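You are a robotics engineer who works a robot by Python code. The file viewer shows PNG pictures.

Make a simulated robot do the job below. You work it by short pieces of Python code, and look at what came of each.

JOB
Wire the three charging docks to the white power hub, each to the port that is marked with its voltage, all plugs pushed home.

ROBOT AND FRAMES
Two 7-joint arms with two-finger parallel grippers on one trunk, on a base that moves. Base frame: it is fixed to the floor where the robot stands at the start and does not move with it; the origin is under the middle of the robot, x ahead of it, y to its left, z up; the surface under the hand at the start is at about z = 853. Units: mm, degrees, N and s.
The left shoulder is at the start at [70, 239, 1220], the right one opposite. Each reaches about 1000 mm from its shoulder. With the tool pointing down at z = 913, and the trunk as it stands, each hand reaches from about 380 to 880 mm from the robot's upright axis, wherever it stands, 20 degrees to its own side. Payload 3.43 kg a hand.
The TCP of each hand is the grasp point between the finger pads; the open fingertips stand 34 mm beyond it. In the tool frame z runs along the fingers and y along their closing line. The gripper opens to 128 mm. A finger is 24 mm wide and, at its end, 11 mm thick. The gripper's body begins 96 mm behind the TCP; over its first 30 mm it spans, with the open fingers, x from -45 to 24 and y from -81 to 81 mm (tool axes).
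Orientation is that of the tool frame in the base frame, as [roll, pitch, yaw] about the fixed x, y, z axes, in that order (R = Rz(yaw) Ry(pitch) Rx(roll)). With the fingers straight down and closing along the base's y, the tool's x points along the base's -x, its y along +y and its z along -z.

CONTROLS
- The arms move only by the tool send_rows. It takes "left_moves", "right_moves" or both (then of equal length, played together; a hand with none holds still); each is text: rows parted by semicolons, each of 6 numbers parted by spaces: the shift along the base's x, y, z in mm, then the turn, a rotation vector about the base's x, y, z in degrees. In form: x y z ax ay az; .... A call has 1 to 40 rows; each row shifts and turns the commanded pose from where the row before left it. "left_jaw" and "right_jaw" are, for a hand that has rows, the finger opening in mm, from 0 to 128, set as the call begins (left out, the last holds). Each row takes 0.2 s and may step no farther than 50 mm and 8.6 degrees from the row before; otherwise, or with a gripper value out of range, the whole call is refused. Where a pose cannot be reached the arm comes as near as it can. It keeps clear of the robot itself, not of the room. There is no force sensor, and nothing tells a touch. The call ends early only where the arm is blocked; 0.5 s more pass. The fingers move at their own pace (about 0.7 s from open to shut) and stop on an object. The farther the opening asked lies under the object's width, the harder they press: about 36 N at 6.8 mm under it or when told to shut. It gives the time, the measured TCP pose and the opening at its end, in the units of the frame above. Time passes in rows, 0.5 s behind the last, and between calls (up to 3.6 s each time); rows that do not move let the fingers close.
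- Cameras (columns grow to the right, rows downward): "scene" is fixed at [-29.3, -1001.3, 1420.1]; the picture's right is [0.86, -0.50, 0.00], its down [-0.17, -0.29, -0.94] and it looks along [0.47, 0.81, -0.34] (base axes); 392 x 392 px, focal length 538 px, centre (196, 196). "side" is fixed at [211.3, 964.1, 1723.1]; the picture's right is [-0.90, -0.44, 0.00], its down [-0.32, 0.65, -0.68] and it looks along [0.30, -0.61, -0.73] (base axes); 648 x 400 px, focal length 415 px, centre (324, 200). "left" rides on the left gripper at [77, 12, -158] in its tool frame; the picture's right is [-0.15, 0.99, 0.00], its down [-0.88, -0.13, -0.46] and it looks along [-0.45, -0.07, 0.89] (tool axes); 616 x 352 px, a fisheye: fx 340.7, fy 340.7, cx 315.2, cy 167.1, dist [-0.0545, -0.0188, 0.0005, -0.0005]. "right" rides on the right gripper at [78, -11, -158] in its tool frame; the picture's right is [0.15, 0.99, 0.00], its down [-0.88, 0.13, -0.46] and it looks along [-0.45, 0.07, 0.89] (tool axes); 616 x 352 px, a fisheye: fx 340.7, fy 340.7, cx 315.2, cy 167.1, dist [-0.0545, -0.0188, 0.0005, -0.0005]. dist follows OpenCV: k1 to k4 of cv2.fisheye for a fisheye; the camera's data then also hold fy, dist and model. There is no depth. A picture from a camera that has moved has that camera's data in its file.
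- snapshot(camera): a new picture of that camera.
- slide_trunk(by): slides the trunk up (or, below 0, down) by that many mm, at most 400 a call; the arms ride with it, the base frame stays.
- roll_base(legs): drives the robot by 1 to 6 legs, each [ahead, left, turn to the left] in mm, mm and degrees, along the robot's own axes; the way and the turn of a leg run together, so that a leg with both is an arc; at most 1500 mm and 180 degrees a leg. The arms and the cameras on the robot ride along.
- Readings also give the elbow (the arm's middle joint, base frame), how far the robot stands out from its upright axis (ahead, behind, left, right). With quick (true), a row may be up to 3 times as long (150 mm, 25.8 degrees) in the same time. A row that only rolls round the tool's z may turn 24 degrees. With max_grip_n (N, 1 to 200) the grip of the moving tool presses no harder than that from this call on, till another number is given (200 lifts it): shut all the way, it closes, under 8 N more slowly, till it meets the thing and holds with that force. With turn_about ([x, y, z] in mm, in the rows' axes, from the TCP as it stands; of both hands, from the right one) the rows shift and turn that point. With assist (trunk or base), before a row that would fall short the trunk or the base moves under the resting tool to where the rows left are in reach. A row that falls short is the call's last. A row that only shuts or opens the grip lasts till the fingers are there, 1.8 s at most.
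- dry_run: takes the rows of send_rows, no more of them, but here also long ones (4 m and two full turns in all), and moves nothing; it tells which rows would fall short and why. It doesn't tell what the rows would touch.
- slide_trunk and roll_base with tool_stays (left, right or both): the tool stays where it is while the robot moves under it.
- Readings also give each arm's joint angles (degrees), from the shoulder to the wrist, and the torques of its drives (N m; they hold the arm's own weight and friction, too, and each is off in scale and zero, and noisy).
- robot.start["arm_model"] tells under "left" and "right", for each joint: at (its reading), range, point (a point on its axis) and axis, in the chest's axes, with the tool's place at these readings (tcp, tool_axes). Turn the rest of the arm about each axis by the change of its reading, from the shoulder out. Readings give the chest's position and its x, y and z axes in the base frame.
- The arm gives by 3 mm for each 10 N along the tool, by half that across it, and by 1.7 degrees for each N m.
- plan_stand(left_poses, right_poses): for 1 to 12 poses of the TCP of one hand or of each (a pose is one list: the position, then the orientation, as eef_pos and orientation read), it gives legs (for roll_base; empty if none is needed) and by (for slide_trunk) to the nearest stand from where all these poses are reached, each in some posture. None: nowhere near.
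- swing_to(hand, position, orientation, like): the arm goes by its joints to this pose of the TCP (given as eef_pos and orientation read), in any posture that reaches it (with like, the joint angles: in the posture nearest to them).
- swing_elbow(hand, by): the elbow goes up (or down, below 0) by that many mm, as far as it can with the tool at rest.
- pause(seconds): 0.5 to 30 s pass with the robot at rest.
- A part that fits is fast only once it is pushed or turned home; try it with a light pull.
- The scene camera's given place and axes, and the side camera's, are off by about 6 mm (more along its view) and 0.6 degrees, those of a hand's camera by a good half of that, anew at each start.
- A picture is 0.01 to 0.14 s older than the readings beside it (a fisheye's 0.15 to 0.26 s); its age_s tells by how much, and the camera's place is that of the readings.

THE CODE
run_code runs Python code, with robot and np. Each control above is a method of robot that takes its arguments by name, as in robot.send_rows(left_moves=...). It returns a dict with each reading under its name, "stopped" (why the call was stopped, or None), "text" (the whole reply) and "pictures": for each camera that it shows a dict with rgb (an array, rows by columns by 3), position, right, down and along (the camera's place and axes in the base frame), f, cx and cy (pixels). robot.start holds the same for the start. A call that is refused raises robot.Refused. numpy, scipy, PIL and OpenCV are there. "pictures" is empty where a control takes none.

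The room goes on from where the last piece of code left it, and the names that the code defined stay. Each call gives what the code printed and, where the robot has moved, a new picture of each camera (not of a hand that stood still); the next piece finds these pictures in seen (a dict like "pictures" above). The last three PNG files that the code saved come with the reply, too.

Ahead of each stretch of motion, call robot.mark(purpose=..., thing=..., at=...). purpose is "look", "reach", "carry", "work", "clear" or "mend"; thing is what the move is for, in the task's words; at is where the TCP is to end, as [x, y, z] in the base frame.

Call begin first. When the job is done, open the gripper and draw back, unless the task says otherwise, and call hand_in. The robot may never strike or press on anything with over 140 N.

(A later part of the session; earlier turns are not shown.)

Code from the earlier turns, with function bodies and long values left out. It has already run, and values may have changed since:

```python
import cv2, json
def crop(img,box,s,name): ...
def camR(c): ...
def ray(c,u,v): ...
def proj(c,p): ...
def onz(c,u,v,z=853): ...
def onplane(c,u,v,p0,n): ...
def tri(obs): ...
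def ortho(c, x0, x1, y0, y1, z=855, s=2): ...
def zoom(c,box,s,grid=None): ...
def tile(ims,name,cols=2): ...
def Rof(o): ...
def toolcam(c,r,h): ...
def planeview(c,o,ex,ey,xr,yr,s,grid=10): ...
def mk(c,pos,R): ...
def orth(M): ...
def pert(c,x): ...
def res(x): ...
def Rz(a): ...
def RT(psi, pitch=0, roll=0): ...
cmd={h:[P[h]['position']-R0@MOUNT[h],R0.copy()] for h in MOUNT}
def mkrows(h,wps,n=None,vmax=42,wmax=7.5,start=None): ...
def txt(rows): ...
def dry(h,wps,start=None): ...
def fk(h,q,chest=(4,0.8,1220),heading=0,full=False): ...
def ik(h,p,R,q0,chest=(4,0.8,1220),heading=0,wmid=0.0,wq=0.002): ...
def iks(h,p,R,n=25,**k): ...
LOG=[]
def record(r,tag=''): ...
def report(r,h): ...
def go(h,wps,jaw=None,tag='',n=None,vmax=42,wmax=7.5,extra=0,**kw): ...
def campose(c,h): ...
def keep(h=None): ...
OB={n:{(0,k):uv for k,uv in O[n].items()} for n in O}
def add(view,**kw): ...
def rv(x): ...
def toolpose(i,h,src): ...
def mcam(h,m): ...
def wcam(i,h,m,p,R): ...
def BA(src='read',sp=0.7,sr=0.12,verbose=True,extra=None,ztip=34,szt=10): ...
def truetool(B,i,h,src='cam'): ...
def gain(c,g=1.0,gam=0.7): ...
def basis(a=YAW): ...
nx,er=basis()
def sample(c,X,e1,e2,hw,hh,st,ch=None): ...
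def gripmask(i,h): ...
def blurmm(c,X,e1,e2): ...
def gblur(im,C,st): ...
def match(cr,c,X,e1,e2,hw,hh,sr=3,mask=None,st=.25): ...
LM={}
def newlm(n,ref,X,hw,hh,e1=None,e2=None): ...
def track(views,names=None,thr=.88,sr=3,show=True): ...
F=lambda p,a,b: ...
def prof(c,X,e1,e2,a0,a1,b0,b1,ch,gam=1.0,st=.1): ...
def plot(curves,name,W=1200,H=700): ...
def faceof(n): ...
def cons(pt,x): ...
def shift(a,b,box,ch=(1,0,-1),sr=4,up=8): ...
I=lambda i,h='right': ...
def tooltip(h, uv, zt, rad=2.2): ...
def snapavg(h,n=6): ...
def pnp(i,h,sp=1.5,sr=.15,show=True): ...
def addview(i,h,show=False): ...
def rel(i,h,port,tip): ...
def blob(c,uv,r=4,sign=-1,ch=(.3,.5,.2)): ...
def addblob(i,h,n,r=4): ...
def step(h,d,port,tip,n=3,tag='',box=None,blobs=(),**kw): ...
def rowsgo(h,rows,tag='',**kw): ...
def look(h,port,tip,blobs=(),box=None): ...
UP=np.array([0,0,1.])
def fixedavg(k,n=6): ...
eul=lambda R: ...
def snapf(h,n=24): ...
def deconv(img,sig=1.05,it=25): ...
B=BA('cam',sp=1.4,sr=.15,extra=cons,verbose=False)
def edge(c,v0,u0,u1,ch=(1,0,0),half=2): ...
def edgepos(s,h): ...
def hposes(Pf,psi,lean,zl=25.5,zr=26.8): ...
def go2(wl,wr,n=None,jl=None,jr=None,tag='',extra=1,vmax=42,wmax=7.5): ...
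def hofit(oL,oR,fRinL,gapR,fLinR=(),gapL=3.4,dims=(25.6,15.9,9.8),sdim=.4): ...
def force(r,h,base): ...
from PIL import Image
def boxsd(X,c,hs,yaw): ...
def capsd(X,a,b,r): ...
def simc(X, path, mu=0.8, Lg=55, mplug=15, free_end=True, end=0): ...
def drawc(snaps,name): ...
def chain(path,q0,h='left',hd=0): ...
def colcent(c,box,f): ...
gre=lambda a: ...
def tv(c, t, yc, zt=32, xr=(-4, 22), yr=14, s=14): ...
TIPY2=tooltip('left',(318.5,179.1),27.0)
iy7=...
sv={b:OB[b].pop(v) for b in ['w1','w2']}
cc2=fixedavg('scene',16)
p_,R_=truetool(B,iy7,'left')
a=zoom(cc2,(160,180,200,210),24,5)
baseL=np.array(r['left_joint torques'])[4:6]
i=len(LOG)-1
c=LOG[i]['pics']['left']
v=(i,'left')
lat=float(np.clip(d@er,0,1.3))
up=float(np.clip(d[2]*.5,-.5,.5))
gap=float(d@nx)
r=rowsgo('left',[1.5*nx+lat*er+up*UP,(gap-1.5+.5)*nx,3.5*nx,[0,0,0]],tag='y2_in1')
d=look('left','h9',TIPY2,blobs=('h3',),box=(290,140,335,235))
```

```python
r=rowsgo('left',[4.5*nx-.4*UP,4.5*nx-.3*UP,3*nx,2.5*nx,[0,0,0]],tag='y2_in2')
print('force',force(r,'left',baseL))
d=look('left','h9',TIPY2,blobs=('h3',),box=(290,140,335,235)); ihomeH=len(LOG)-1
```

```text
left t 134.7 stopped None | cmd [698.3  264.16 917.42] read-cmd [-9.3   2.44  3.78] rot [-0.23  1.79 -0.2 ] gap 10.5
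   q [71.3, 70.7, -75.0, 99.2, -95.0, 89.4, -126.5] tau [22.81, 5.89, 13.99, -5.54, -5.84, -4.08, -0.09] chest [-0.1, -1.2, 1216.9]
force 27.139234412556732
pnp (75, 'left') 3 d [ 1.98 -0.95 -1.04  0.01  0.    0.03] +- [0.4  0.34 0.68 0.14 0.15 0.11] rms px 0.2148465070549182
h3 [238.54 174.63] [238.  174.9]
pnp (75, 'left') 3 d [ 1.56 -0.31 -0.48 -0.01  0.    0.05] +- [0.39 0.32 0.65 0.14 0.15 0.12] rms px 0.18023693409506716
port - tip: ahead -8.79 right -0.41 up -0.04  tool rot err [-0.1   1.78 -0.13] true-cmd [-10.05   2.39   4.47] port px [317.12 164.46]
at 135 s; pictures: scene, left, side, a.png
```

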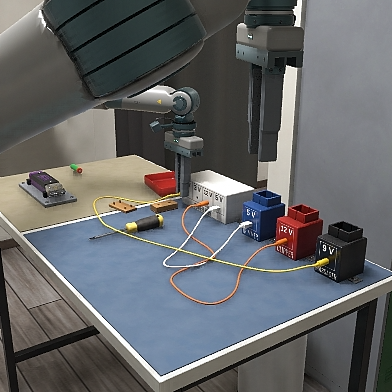

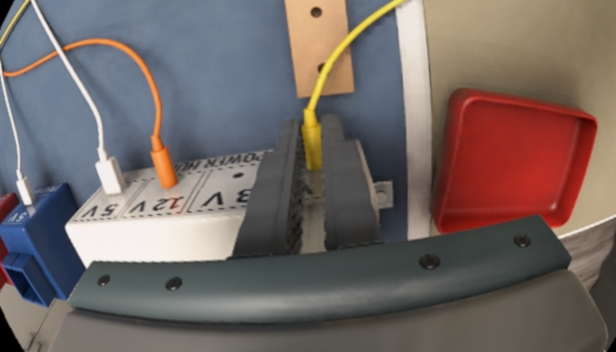

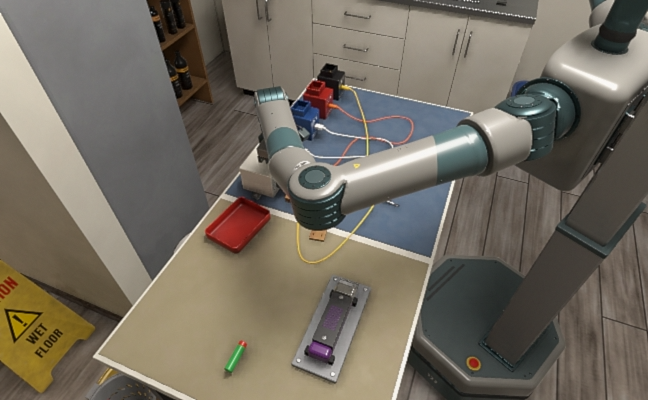

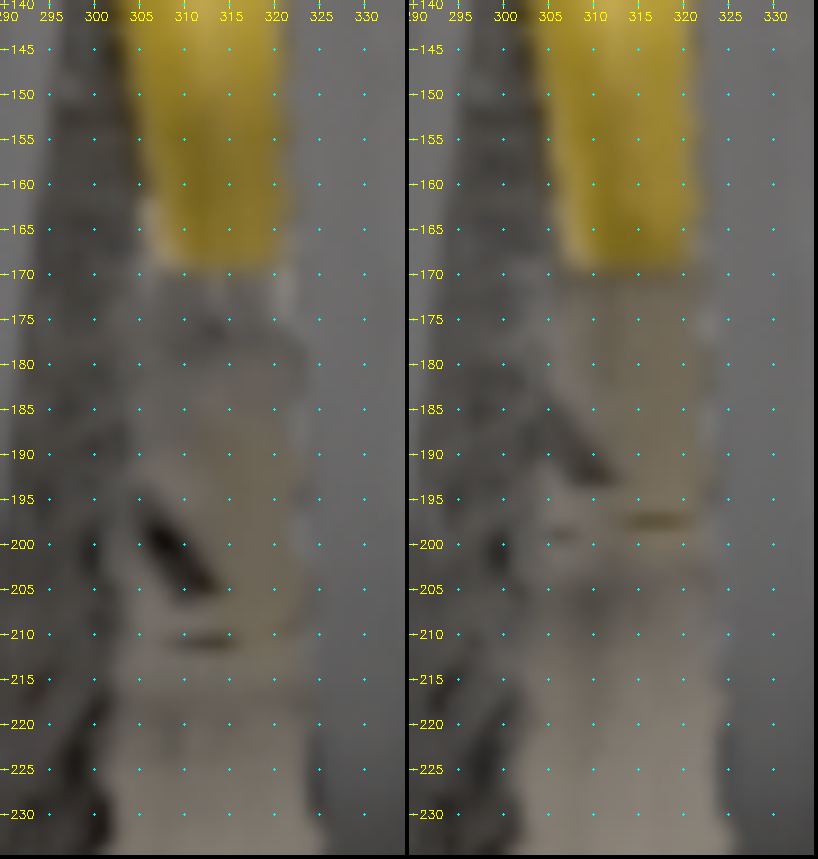

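```python
r=rowsgo('left',[-6.5*nx+.4*UP,-5*nx+.4*UP,-3*nx,[0,0,0]],tag='y2_pull')
print('force',force(r,'left',baseL))
d=look('left','h9',TIPY2,blobs=('h3',),box=(290,140,335,235))
i=len(LOG)-1
for nm,bx in [('V',(305,182,314,196)),('h3',(230,168,246,181)),('plug rim',(306,160,320,172))]:
    print(nm,shift(LOG[ihomeH]['pics']['left']['rgb'],LOG[i]['pics']['left']['rgb'],bx,ch=(1,1,-1) if nm=='plug rim' else (1,1,1),sr=6))
```

```text
left t 135.8 stopped None | cmd [683.84 263.07 918.22] read-cmd [3.46 3.83 1.48] rot [-0.09 -0.11 -0.  ] gap 10.5
   q [70.9, 72.1, -74.7, 102.1, -96.3, 88.0, -124.8] tau [14.67, 6.75, 9.11, 1.97, 0.59, 0.52, -0.02] chest [4.1, -0.2, 1216.1]
force 2.921825011929753
pnp (76, 'left') 4 d [ 1.91 -0.97 -0.71 -0.05  0.01 -0.02] +- [0.41 0.37 0.67 0.13 0.15 0.09] rms px 0.32654541309960716
h3 [238.73 174.56] [238. 175.]
pnp (76, 'left') 4 d [ 1.34 -0.16 -0.04 -0.06  0.01  0.  ] +- [0.39 0.31 0.63 0.13 0.15 0.09] rms px 0.2529739821284951
port - tip: ahead -8.54 right -0.24 up -0.57  tool rot err [-0.14 -0.01 -0.1 ] true-cmd [3.29 3.63 3.38] port px [316.92 164.66]
V (np.float64(0.5), np.float64(1.625), 0.979)
h3 (np.float64(0.125), np.float64(0.0), 0.996)
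plug rim (np.float64(0.0), np.float64(0.0), 0.996)
at 136 s; pictures: scene, right, side, a.png
```

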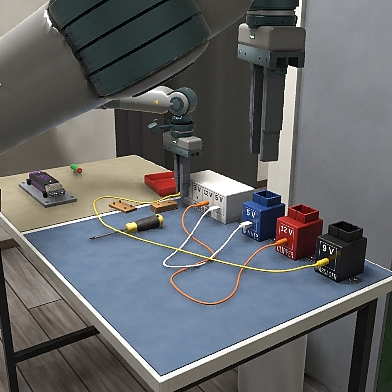

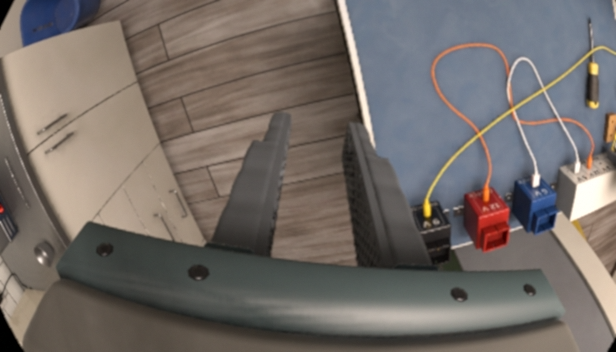

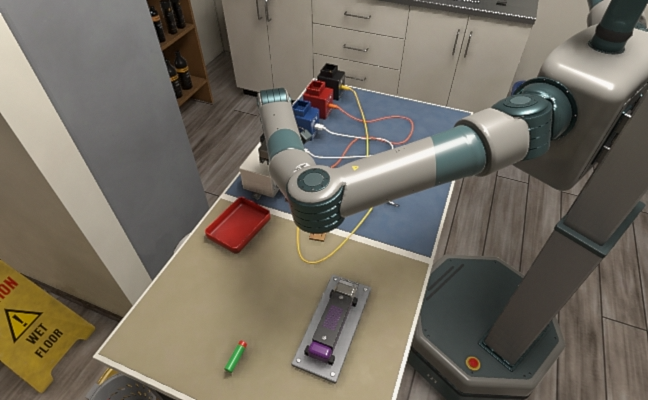

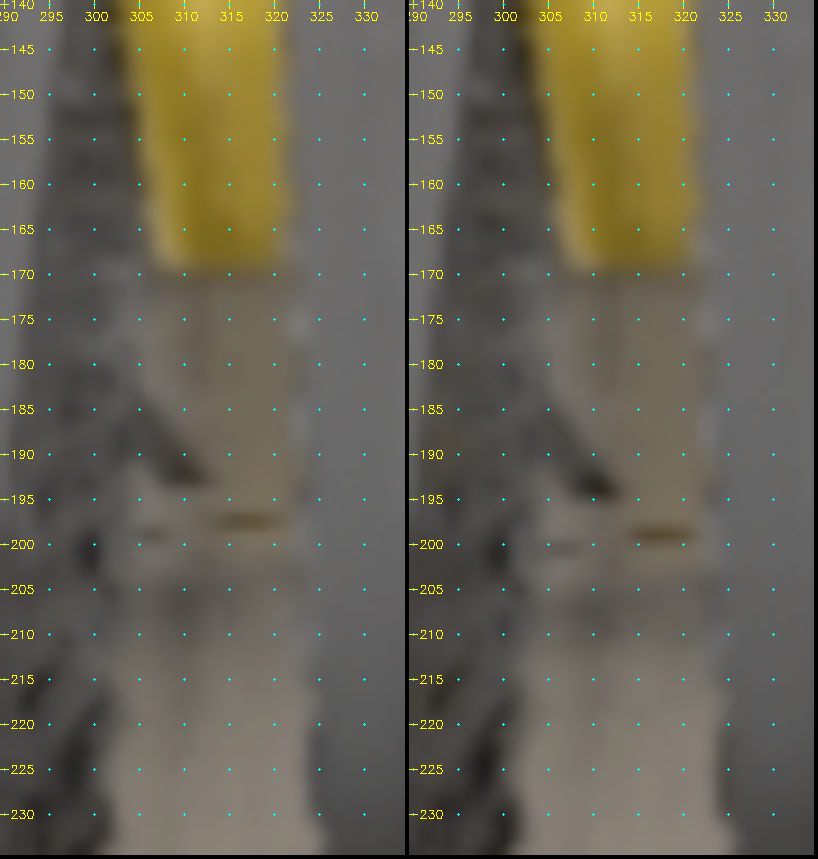

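```python
r=rowsgo('left',[-1.6*nx,[0,0,0]],tag='y2_pull2')
print('force',force(r,'left',baseL))
d=look('left','h9',TIPY2,blobs=('h3',),box=(290,140,335,235))
i=len(LOG)-1
for nm,bx in [('h3',(230,168,246,181)),('plug rim',(306,160,320,172))]:
    print(nm,shift(LOG[ihomeH]['pics']['left']['rgb'],LOG[i]['pics']['left']['rgb'],bx,ch=(1,1,-1) if nm=='plug rim' else (1,1,1),sr=6))
p0=cmd['left'][0].copy()
wl=[(p0-6*nx+[0,0,35],RT(4.3)),([640,270,1030],RT(4.3)),([560,290,1130],RT(4.3))]
rl,_=mkrows('left',wl); print(len(rl),robot.dry_run(left_moves=txt(rl))['text'])
```

```text
left t 136.2 stopped None | cmd [682.25 262.95 918.22] read-cmd [4.85 3.95 1.38] rot [-0.36 -0.53 -0.1 ] gap 10.5
   q [70.9, 72.3, -74.7, 102.5, -96.6, 87.8, -124.6] tau [13.72, 7.42, 8.35, 2.71, 1.1, 1.19, 0.01] chest [4.4, -0.4, 1216.1]
force 6.0499303146050725
pnp (77, 'left') 4 d [ 2.72 -0.24 -2.38 -0.02  0.   -0.04] +- [0.42 0.36 0.68 0.13 0.15 0.09] rms px 0.28215621479298014
h3 [238.78 174.66] [238.  175.1]
pnp (77, 'left') 4 d [ 2.06  0.61 -1.6  -0.    0.01  0.  ] +- [0.4  0.31 0.65 0.12 0.15 0.09] rms px 0.20957982435938852
port - tip: ahead -8.47 right -0.25 up -0.45  tool rot err [-0.19 -0.35 -0.09] true-cmd [4.65 3.76 3.1 ] port px [316.95 164.88]
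h3 (np.float64(0.125), np.float64(0.125), 0.994)
plug rim (np.float64(0.125), np.float64(0.125), 0.994)
8 every row is in reach
at 136 s; pictures: scene, side, a.png
```

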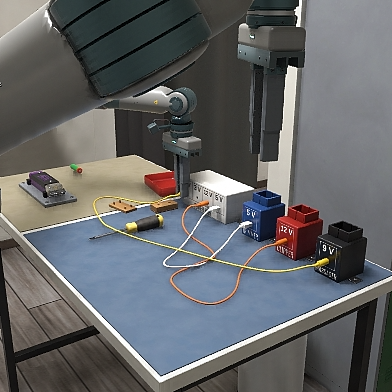

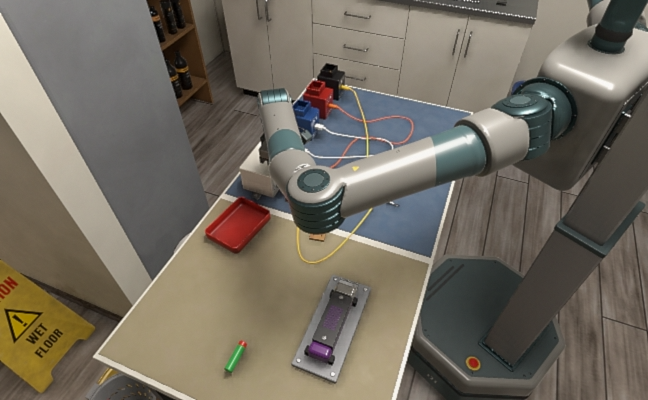

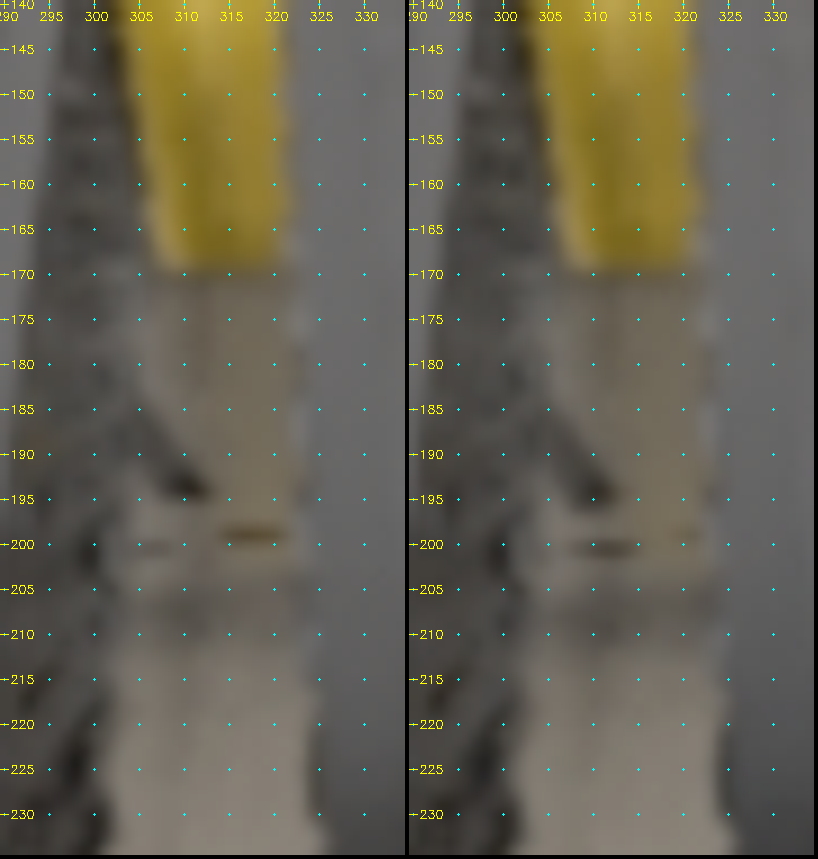

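```python
LM.pop('h9',None)
wl=[(p0-6*nx+[0,0,35],RT(4.3)),([645,258,1030],RT(4.3)),([590,240,1120],RT(4.3))]
robot.mark(purpose='clear',thing='yellow plug in the hub 9 V port',at=[590,240,1120])
r=robot.send_rows(left_moves='0 0 0 0 0 0',left_jaw=60); record(r,'y2_open')
r=go('left',wl,tag='final')
cl=snapavg('left',10); cr_=snapavg('right',10); cc3=fixedavg('scene',12); cs3=fixedavg('side',12)
Image.fromarray(cl['rgb']).resize((1540,880),Image.BICUBIC).save('a.png')
tile([zoom(cc3,(150,165,385,300),6)],'b.png',1)
sc0=LOG[0]['pics']['scene']['rgb']
tile([zoom(sc0,(0,140,260,260),5),zoom(cc3,(0,140,260,260),5)],'c.png',1)
```

```text
left t 139.0 stopped None | cmd [ 590.  240. 1120.] read-cmd [-0.3  3.8  1.4] rot [-0.08 -0.31 -0.1 ] gap 59.6
   q [87.1, 74.1, -62.1, 118.1, -78.7, 112.1, -108.3] tau [15.0, 0.59, 9.48, -0.94, 0.09, 0.25, -0.01] chest [4.0, -1.0, 1216.5]
at 139 s; pictures: scene, left, side, a.png, b.png, c.png
```

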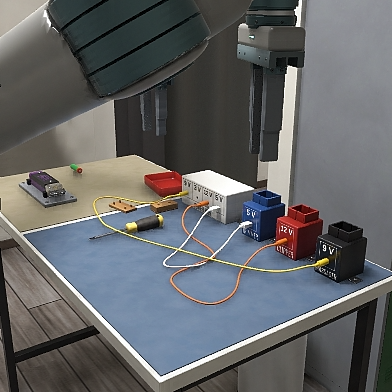

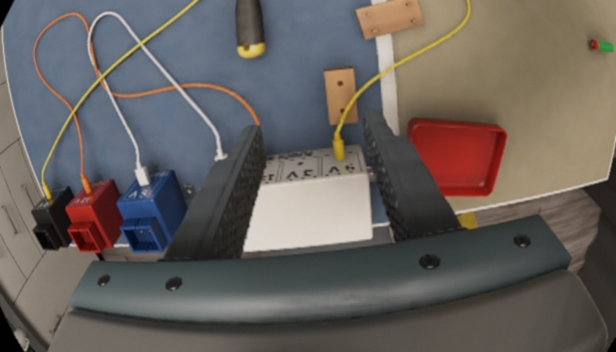

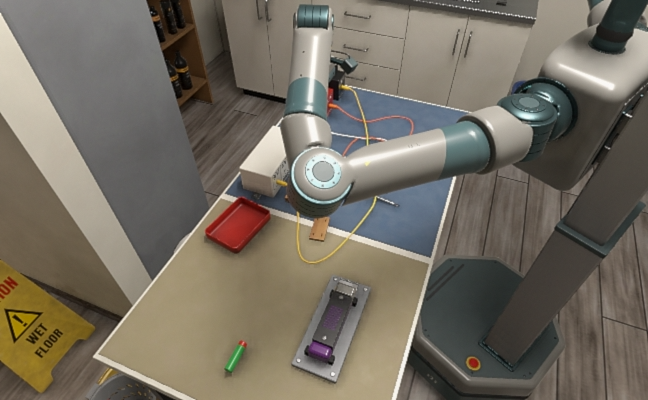

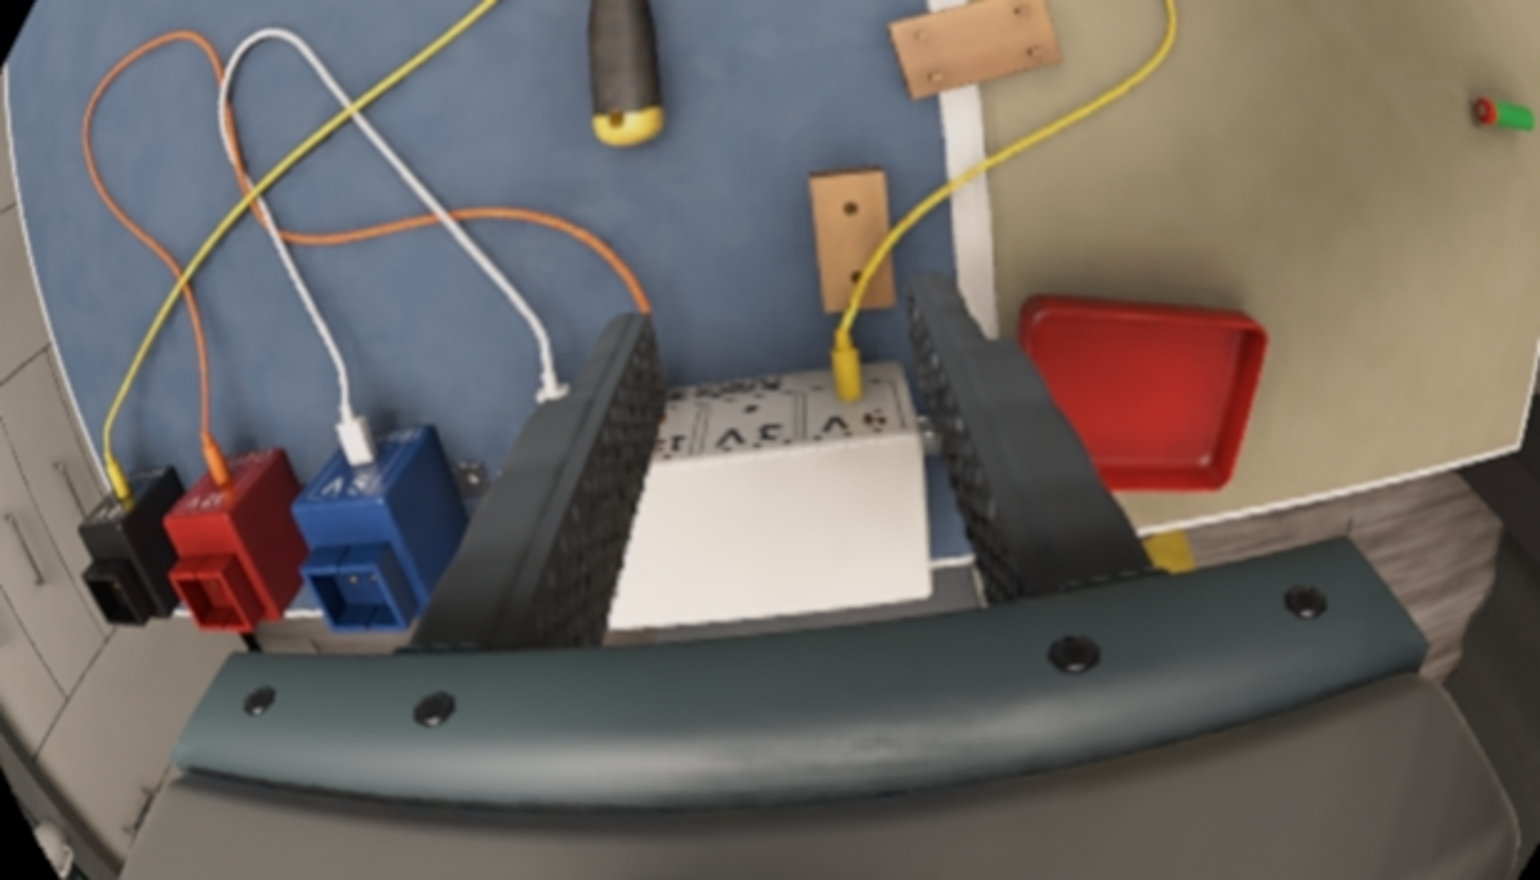

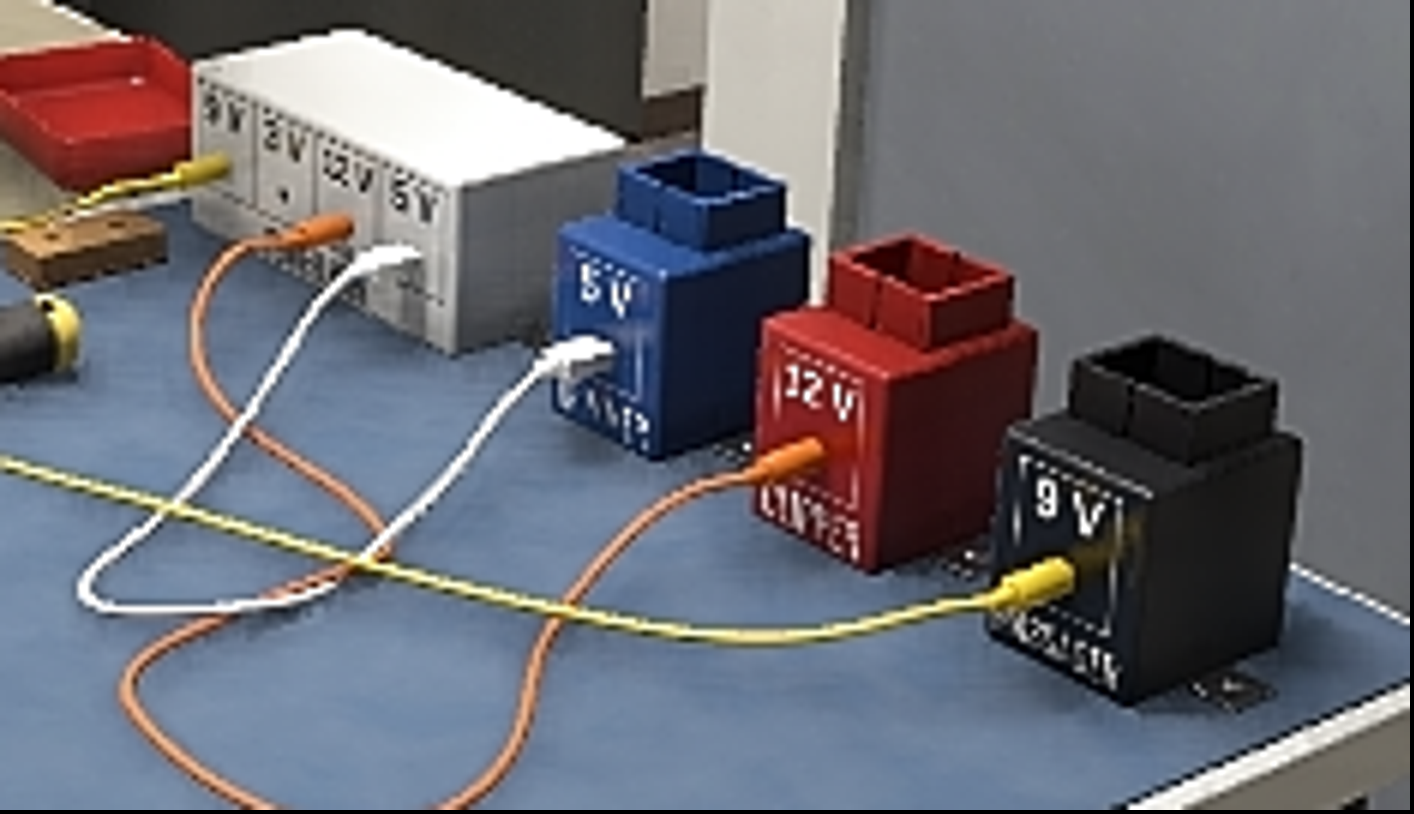

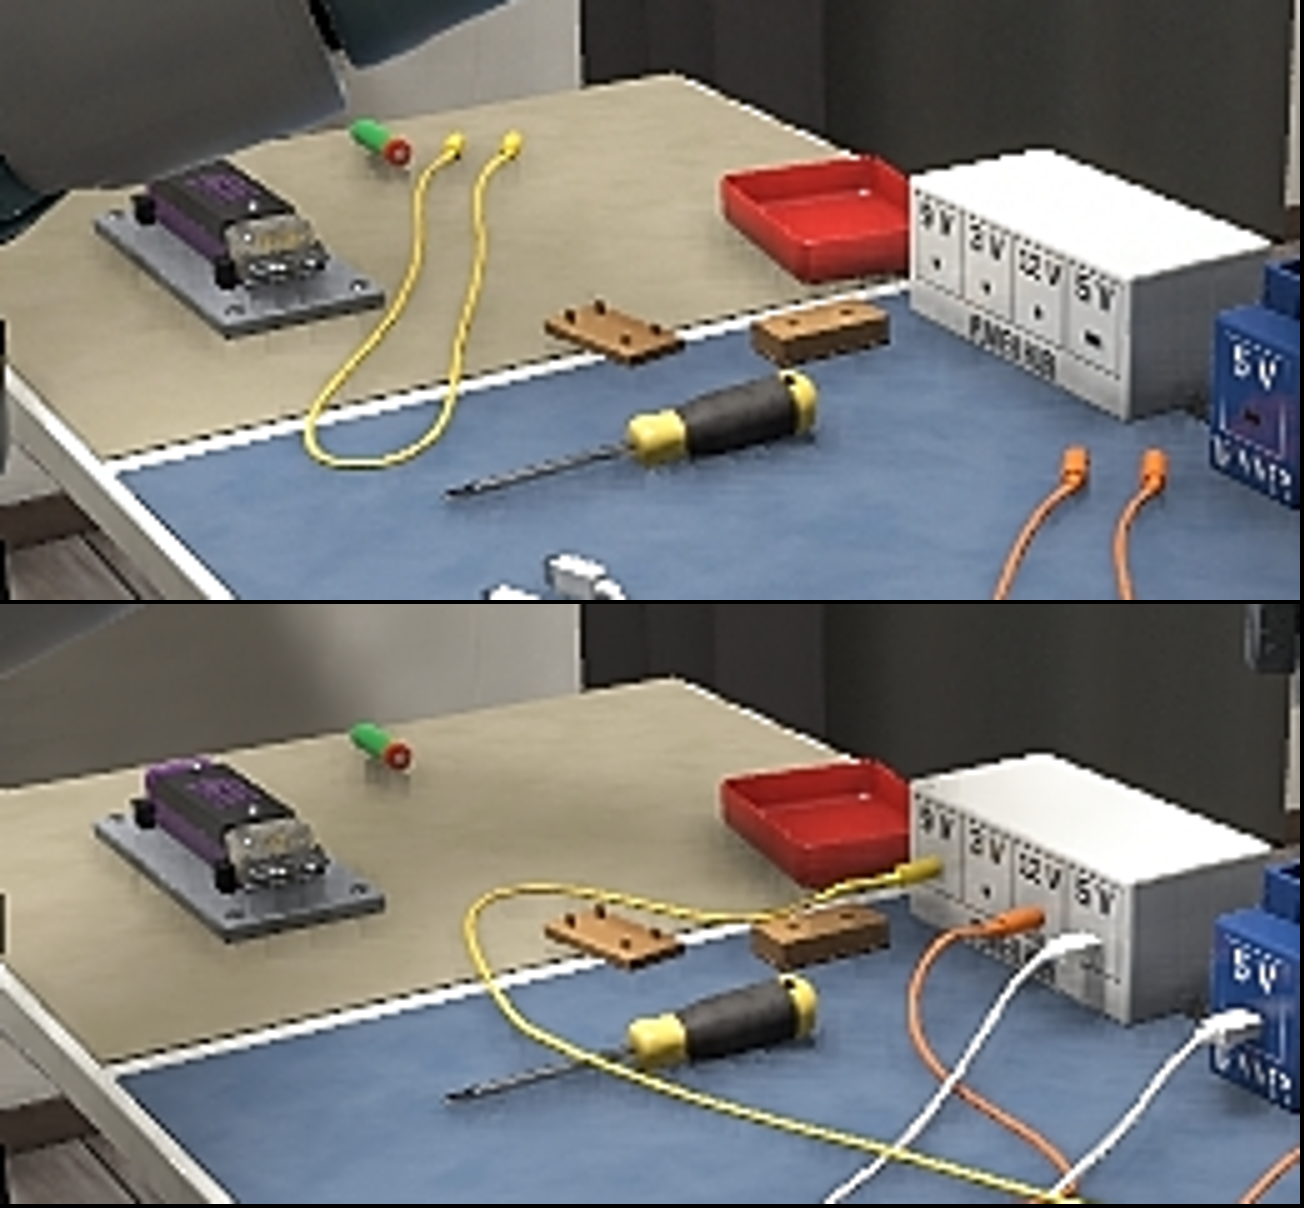

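```python
def faceview(c,cen,w,hh,s=5):
    us=np.arange(-w/2,w/2,1/s); vs_=np.arange(hh/2,-hh/2,-1/s); U,V=np.meshgrid(us,vs_)
    uv=proj(c,cen+U[...,None]*er+V[...,None]*UP).astype(np.float32); return cv2.remap(c['rgb'],uv[...,0],uv[...,1],cv2.INTER_CUBIC)
hubc=(B['pt']['h9']+B['pt']['h5'])/2
def camof(i,h):
    c=dict(B['cs'][(i,h)]); c['rgb']=LOG[i]['pics'][h]['rgb']; return c
ims=[faceview(cc3,hubc,230,90),faceview(camof(23,'left'),hubc,230,90),faceview(cc3,B['pt']['r12'],340,90,s=3.4)]
tile(ims,'a.png',1)
```

```text
at 139 s; pictures: a.png
```

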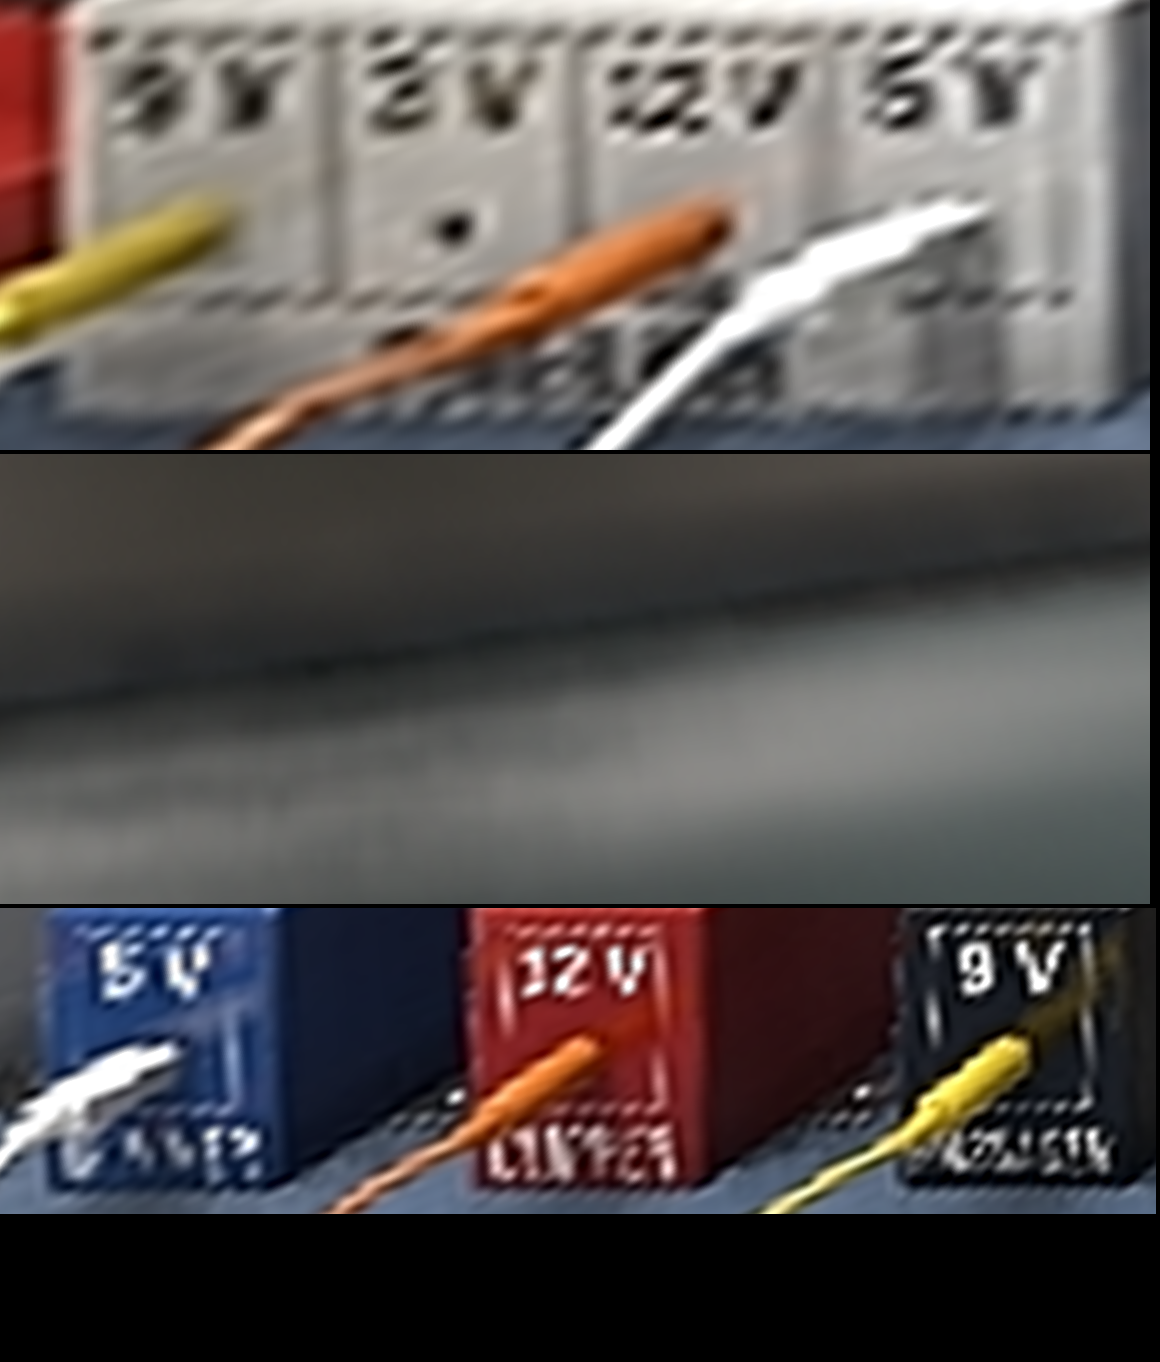

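```python
ims=[faceview(camof(i,'right'),hubc,230,90,s=4) for i in (16,35,50)]+[faceview(camof(1,'right'),B['pt']['r12'],340,90,s=2.7),faceview(camof(6,'right'),B['pt']['r12'],340,90,s=2.7),faceview(camof(3,'right'),hubc,230,90,s=4)]
tile(ims,'a.png',2)
```

```text
at 139 s; pictures: a.png
```

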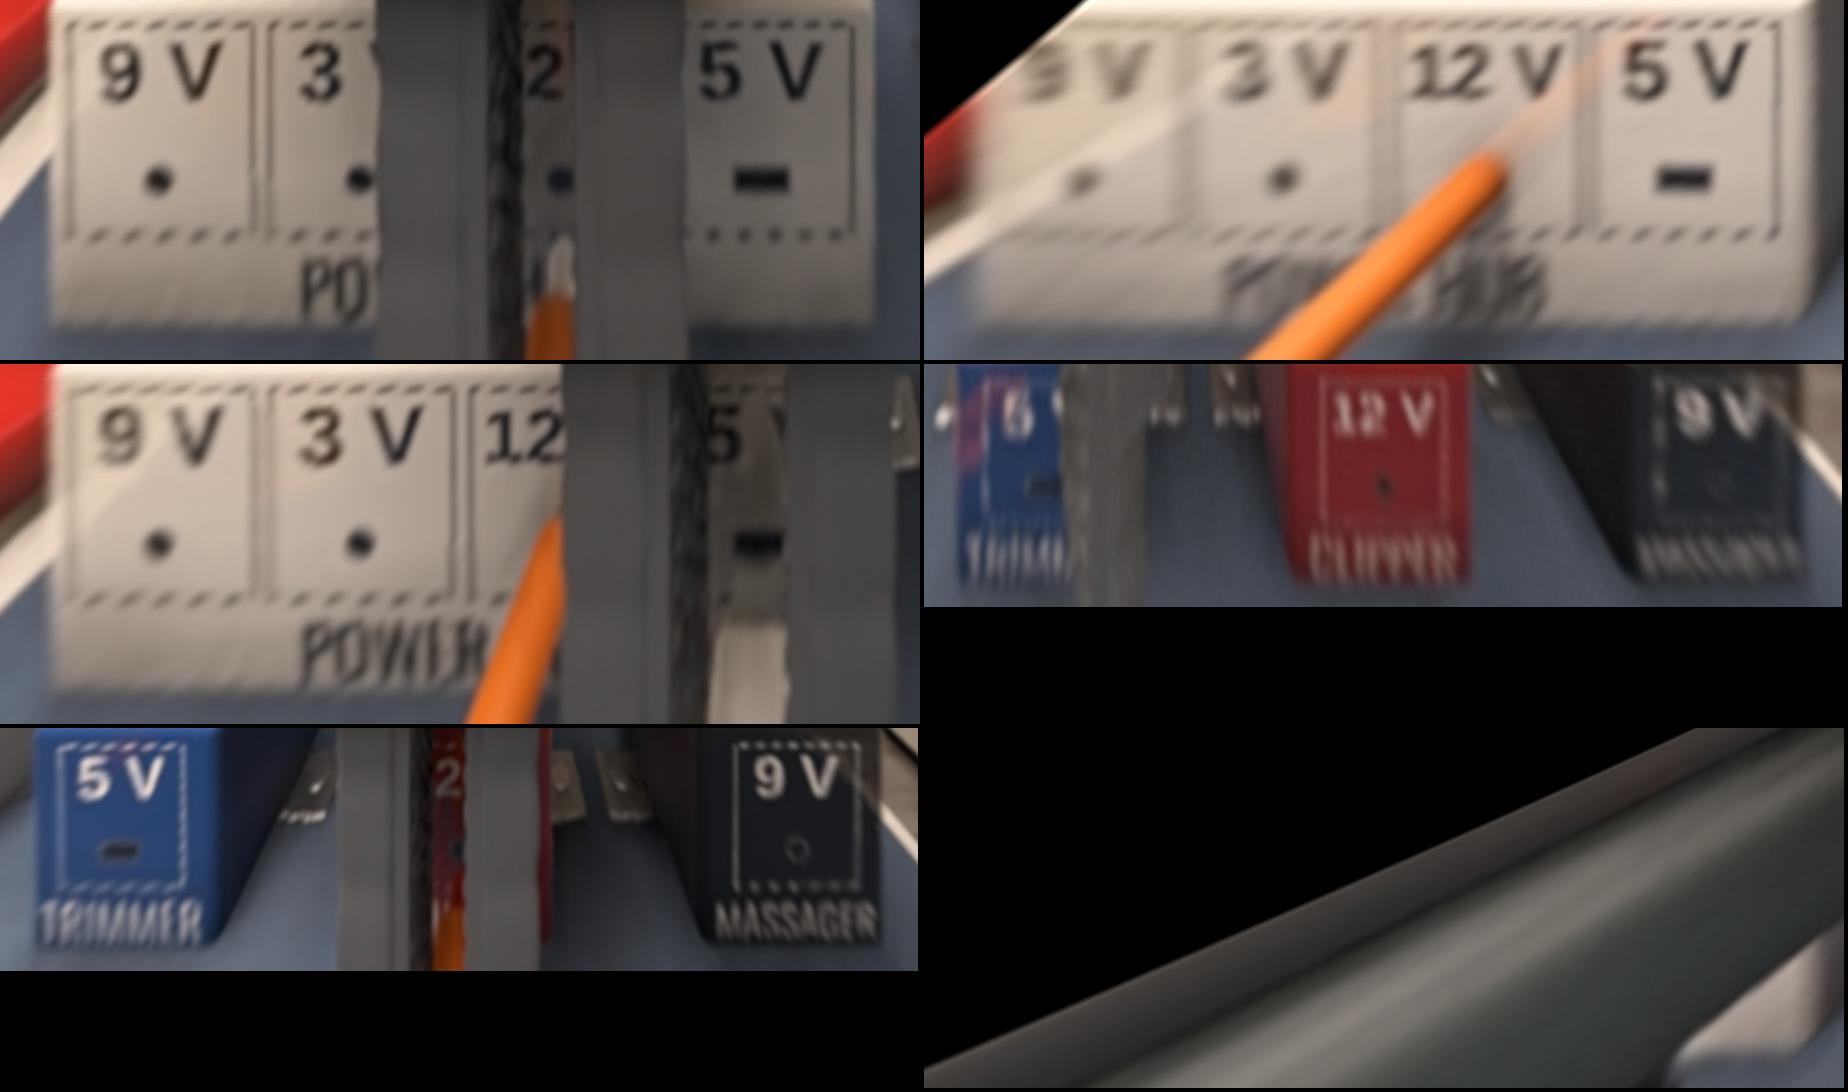

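Request:
hand_in()

```text
Handed in.
```

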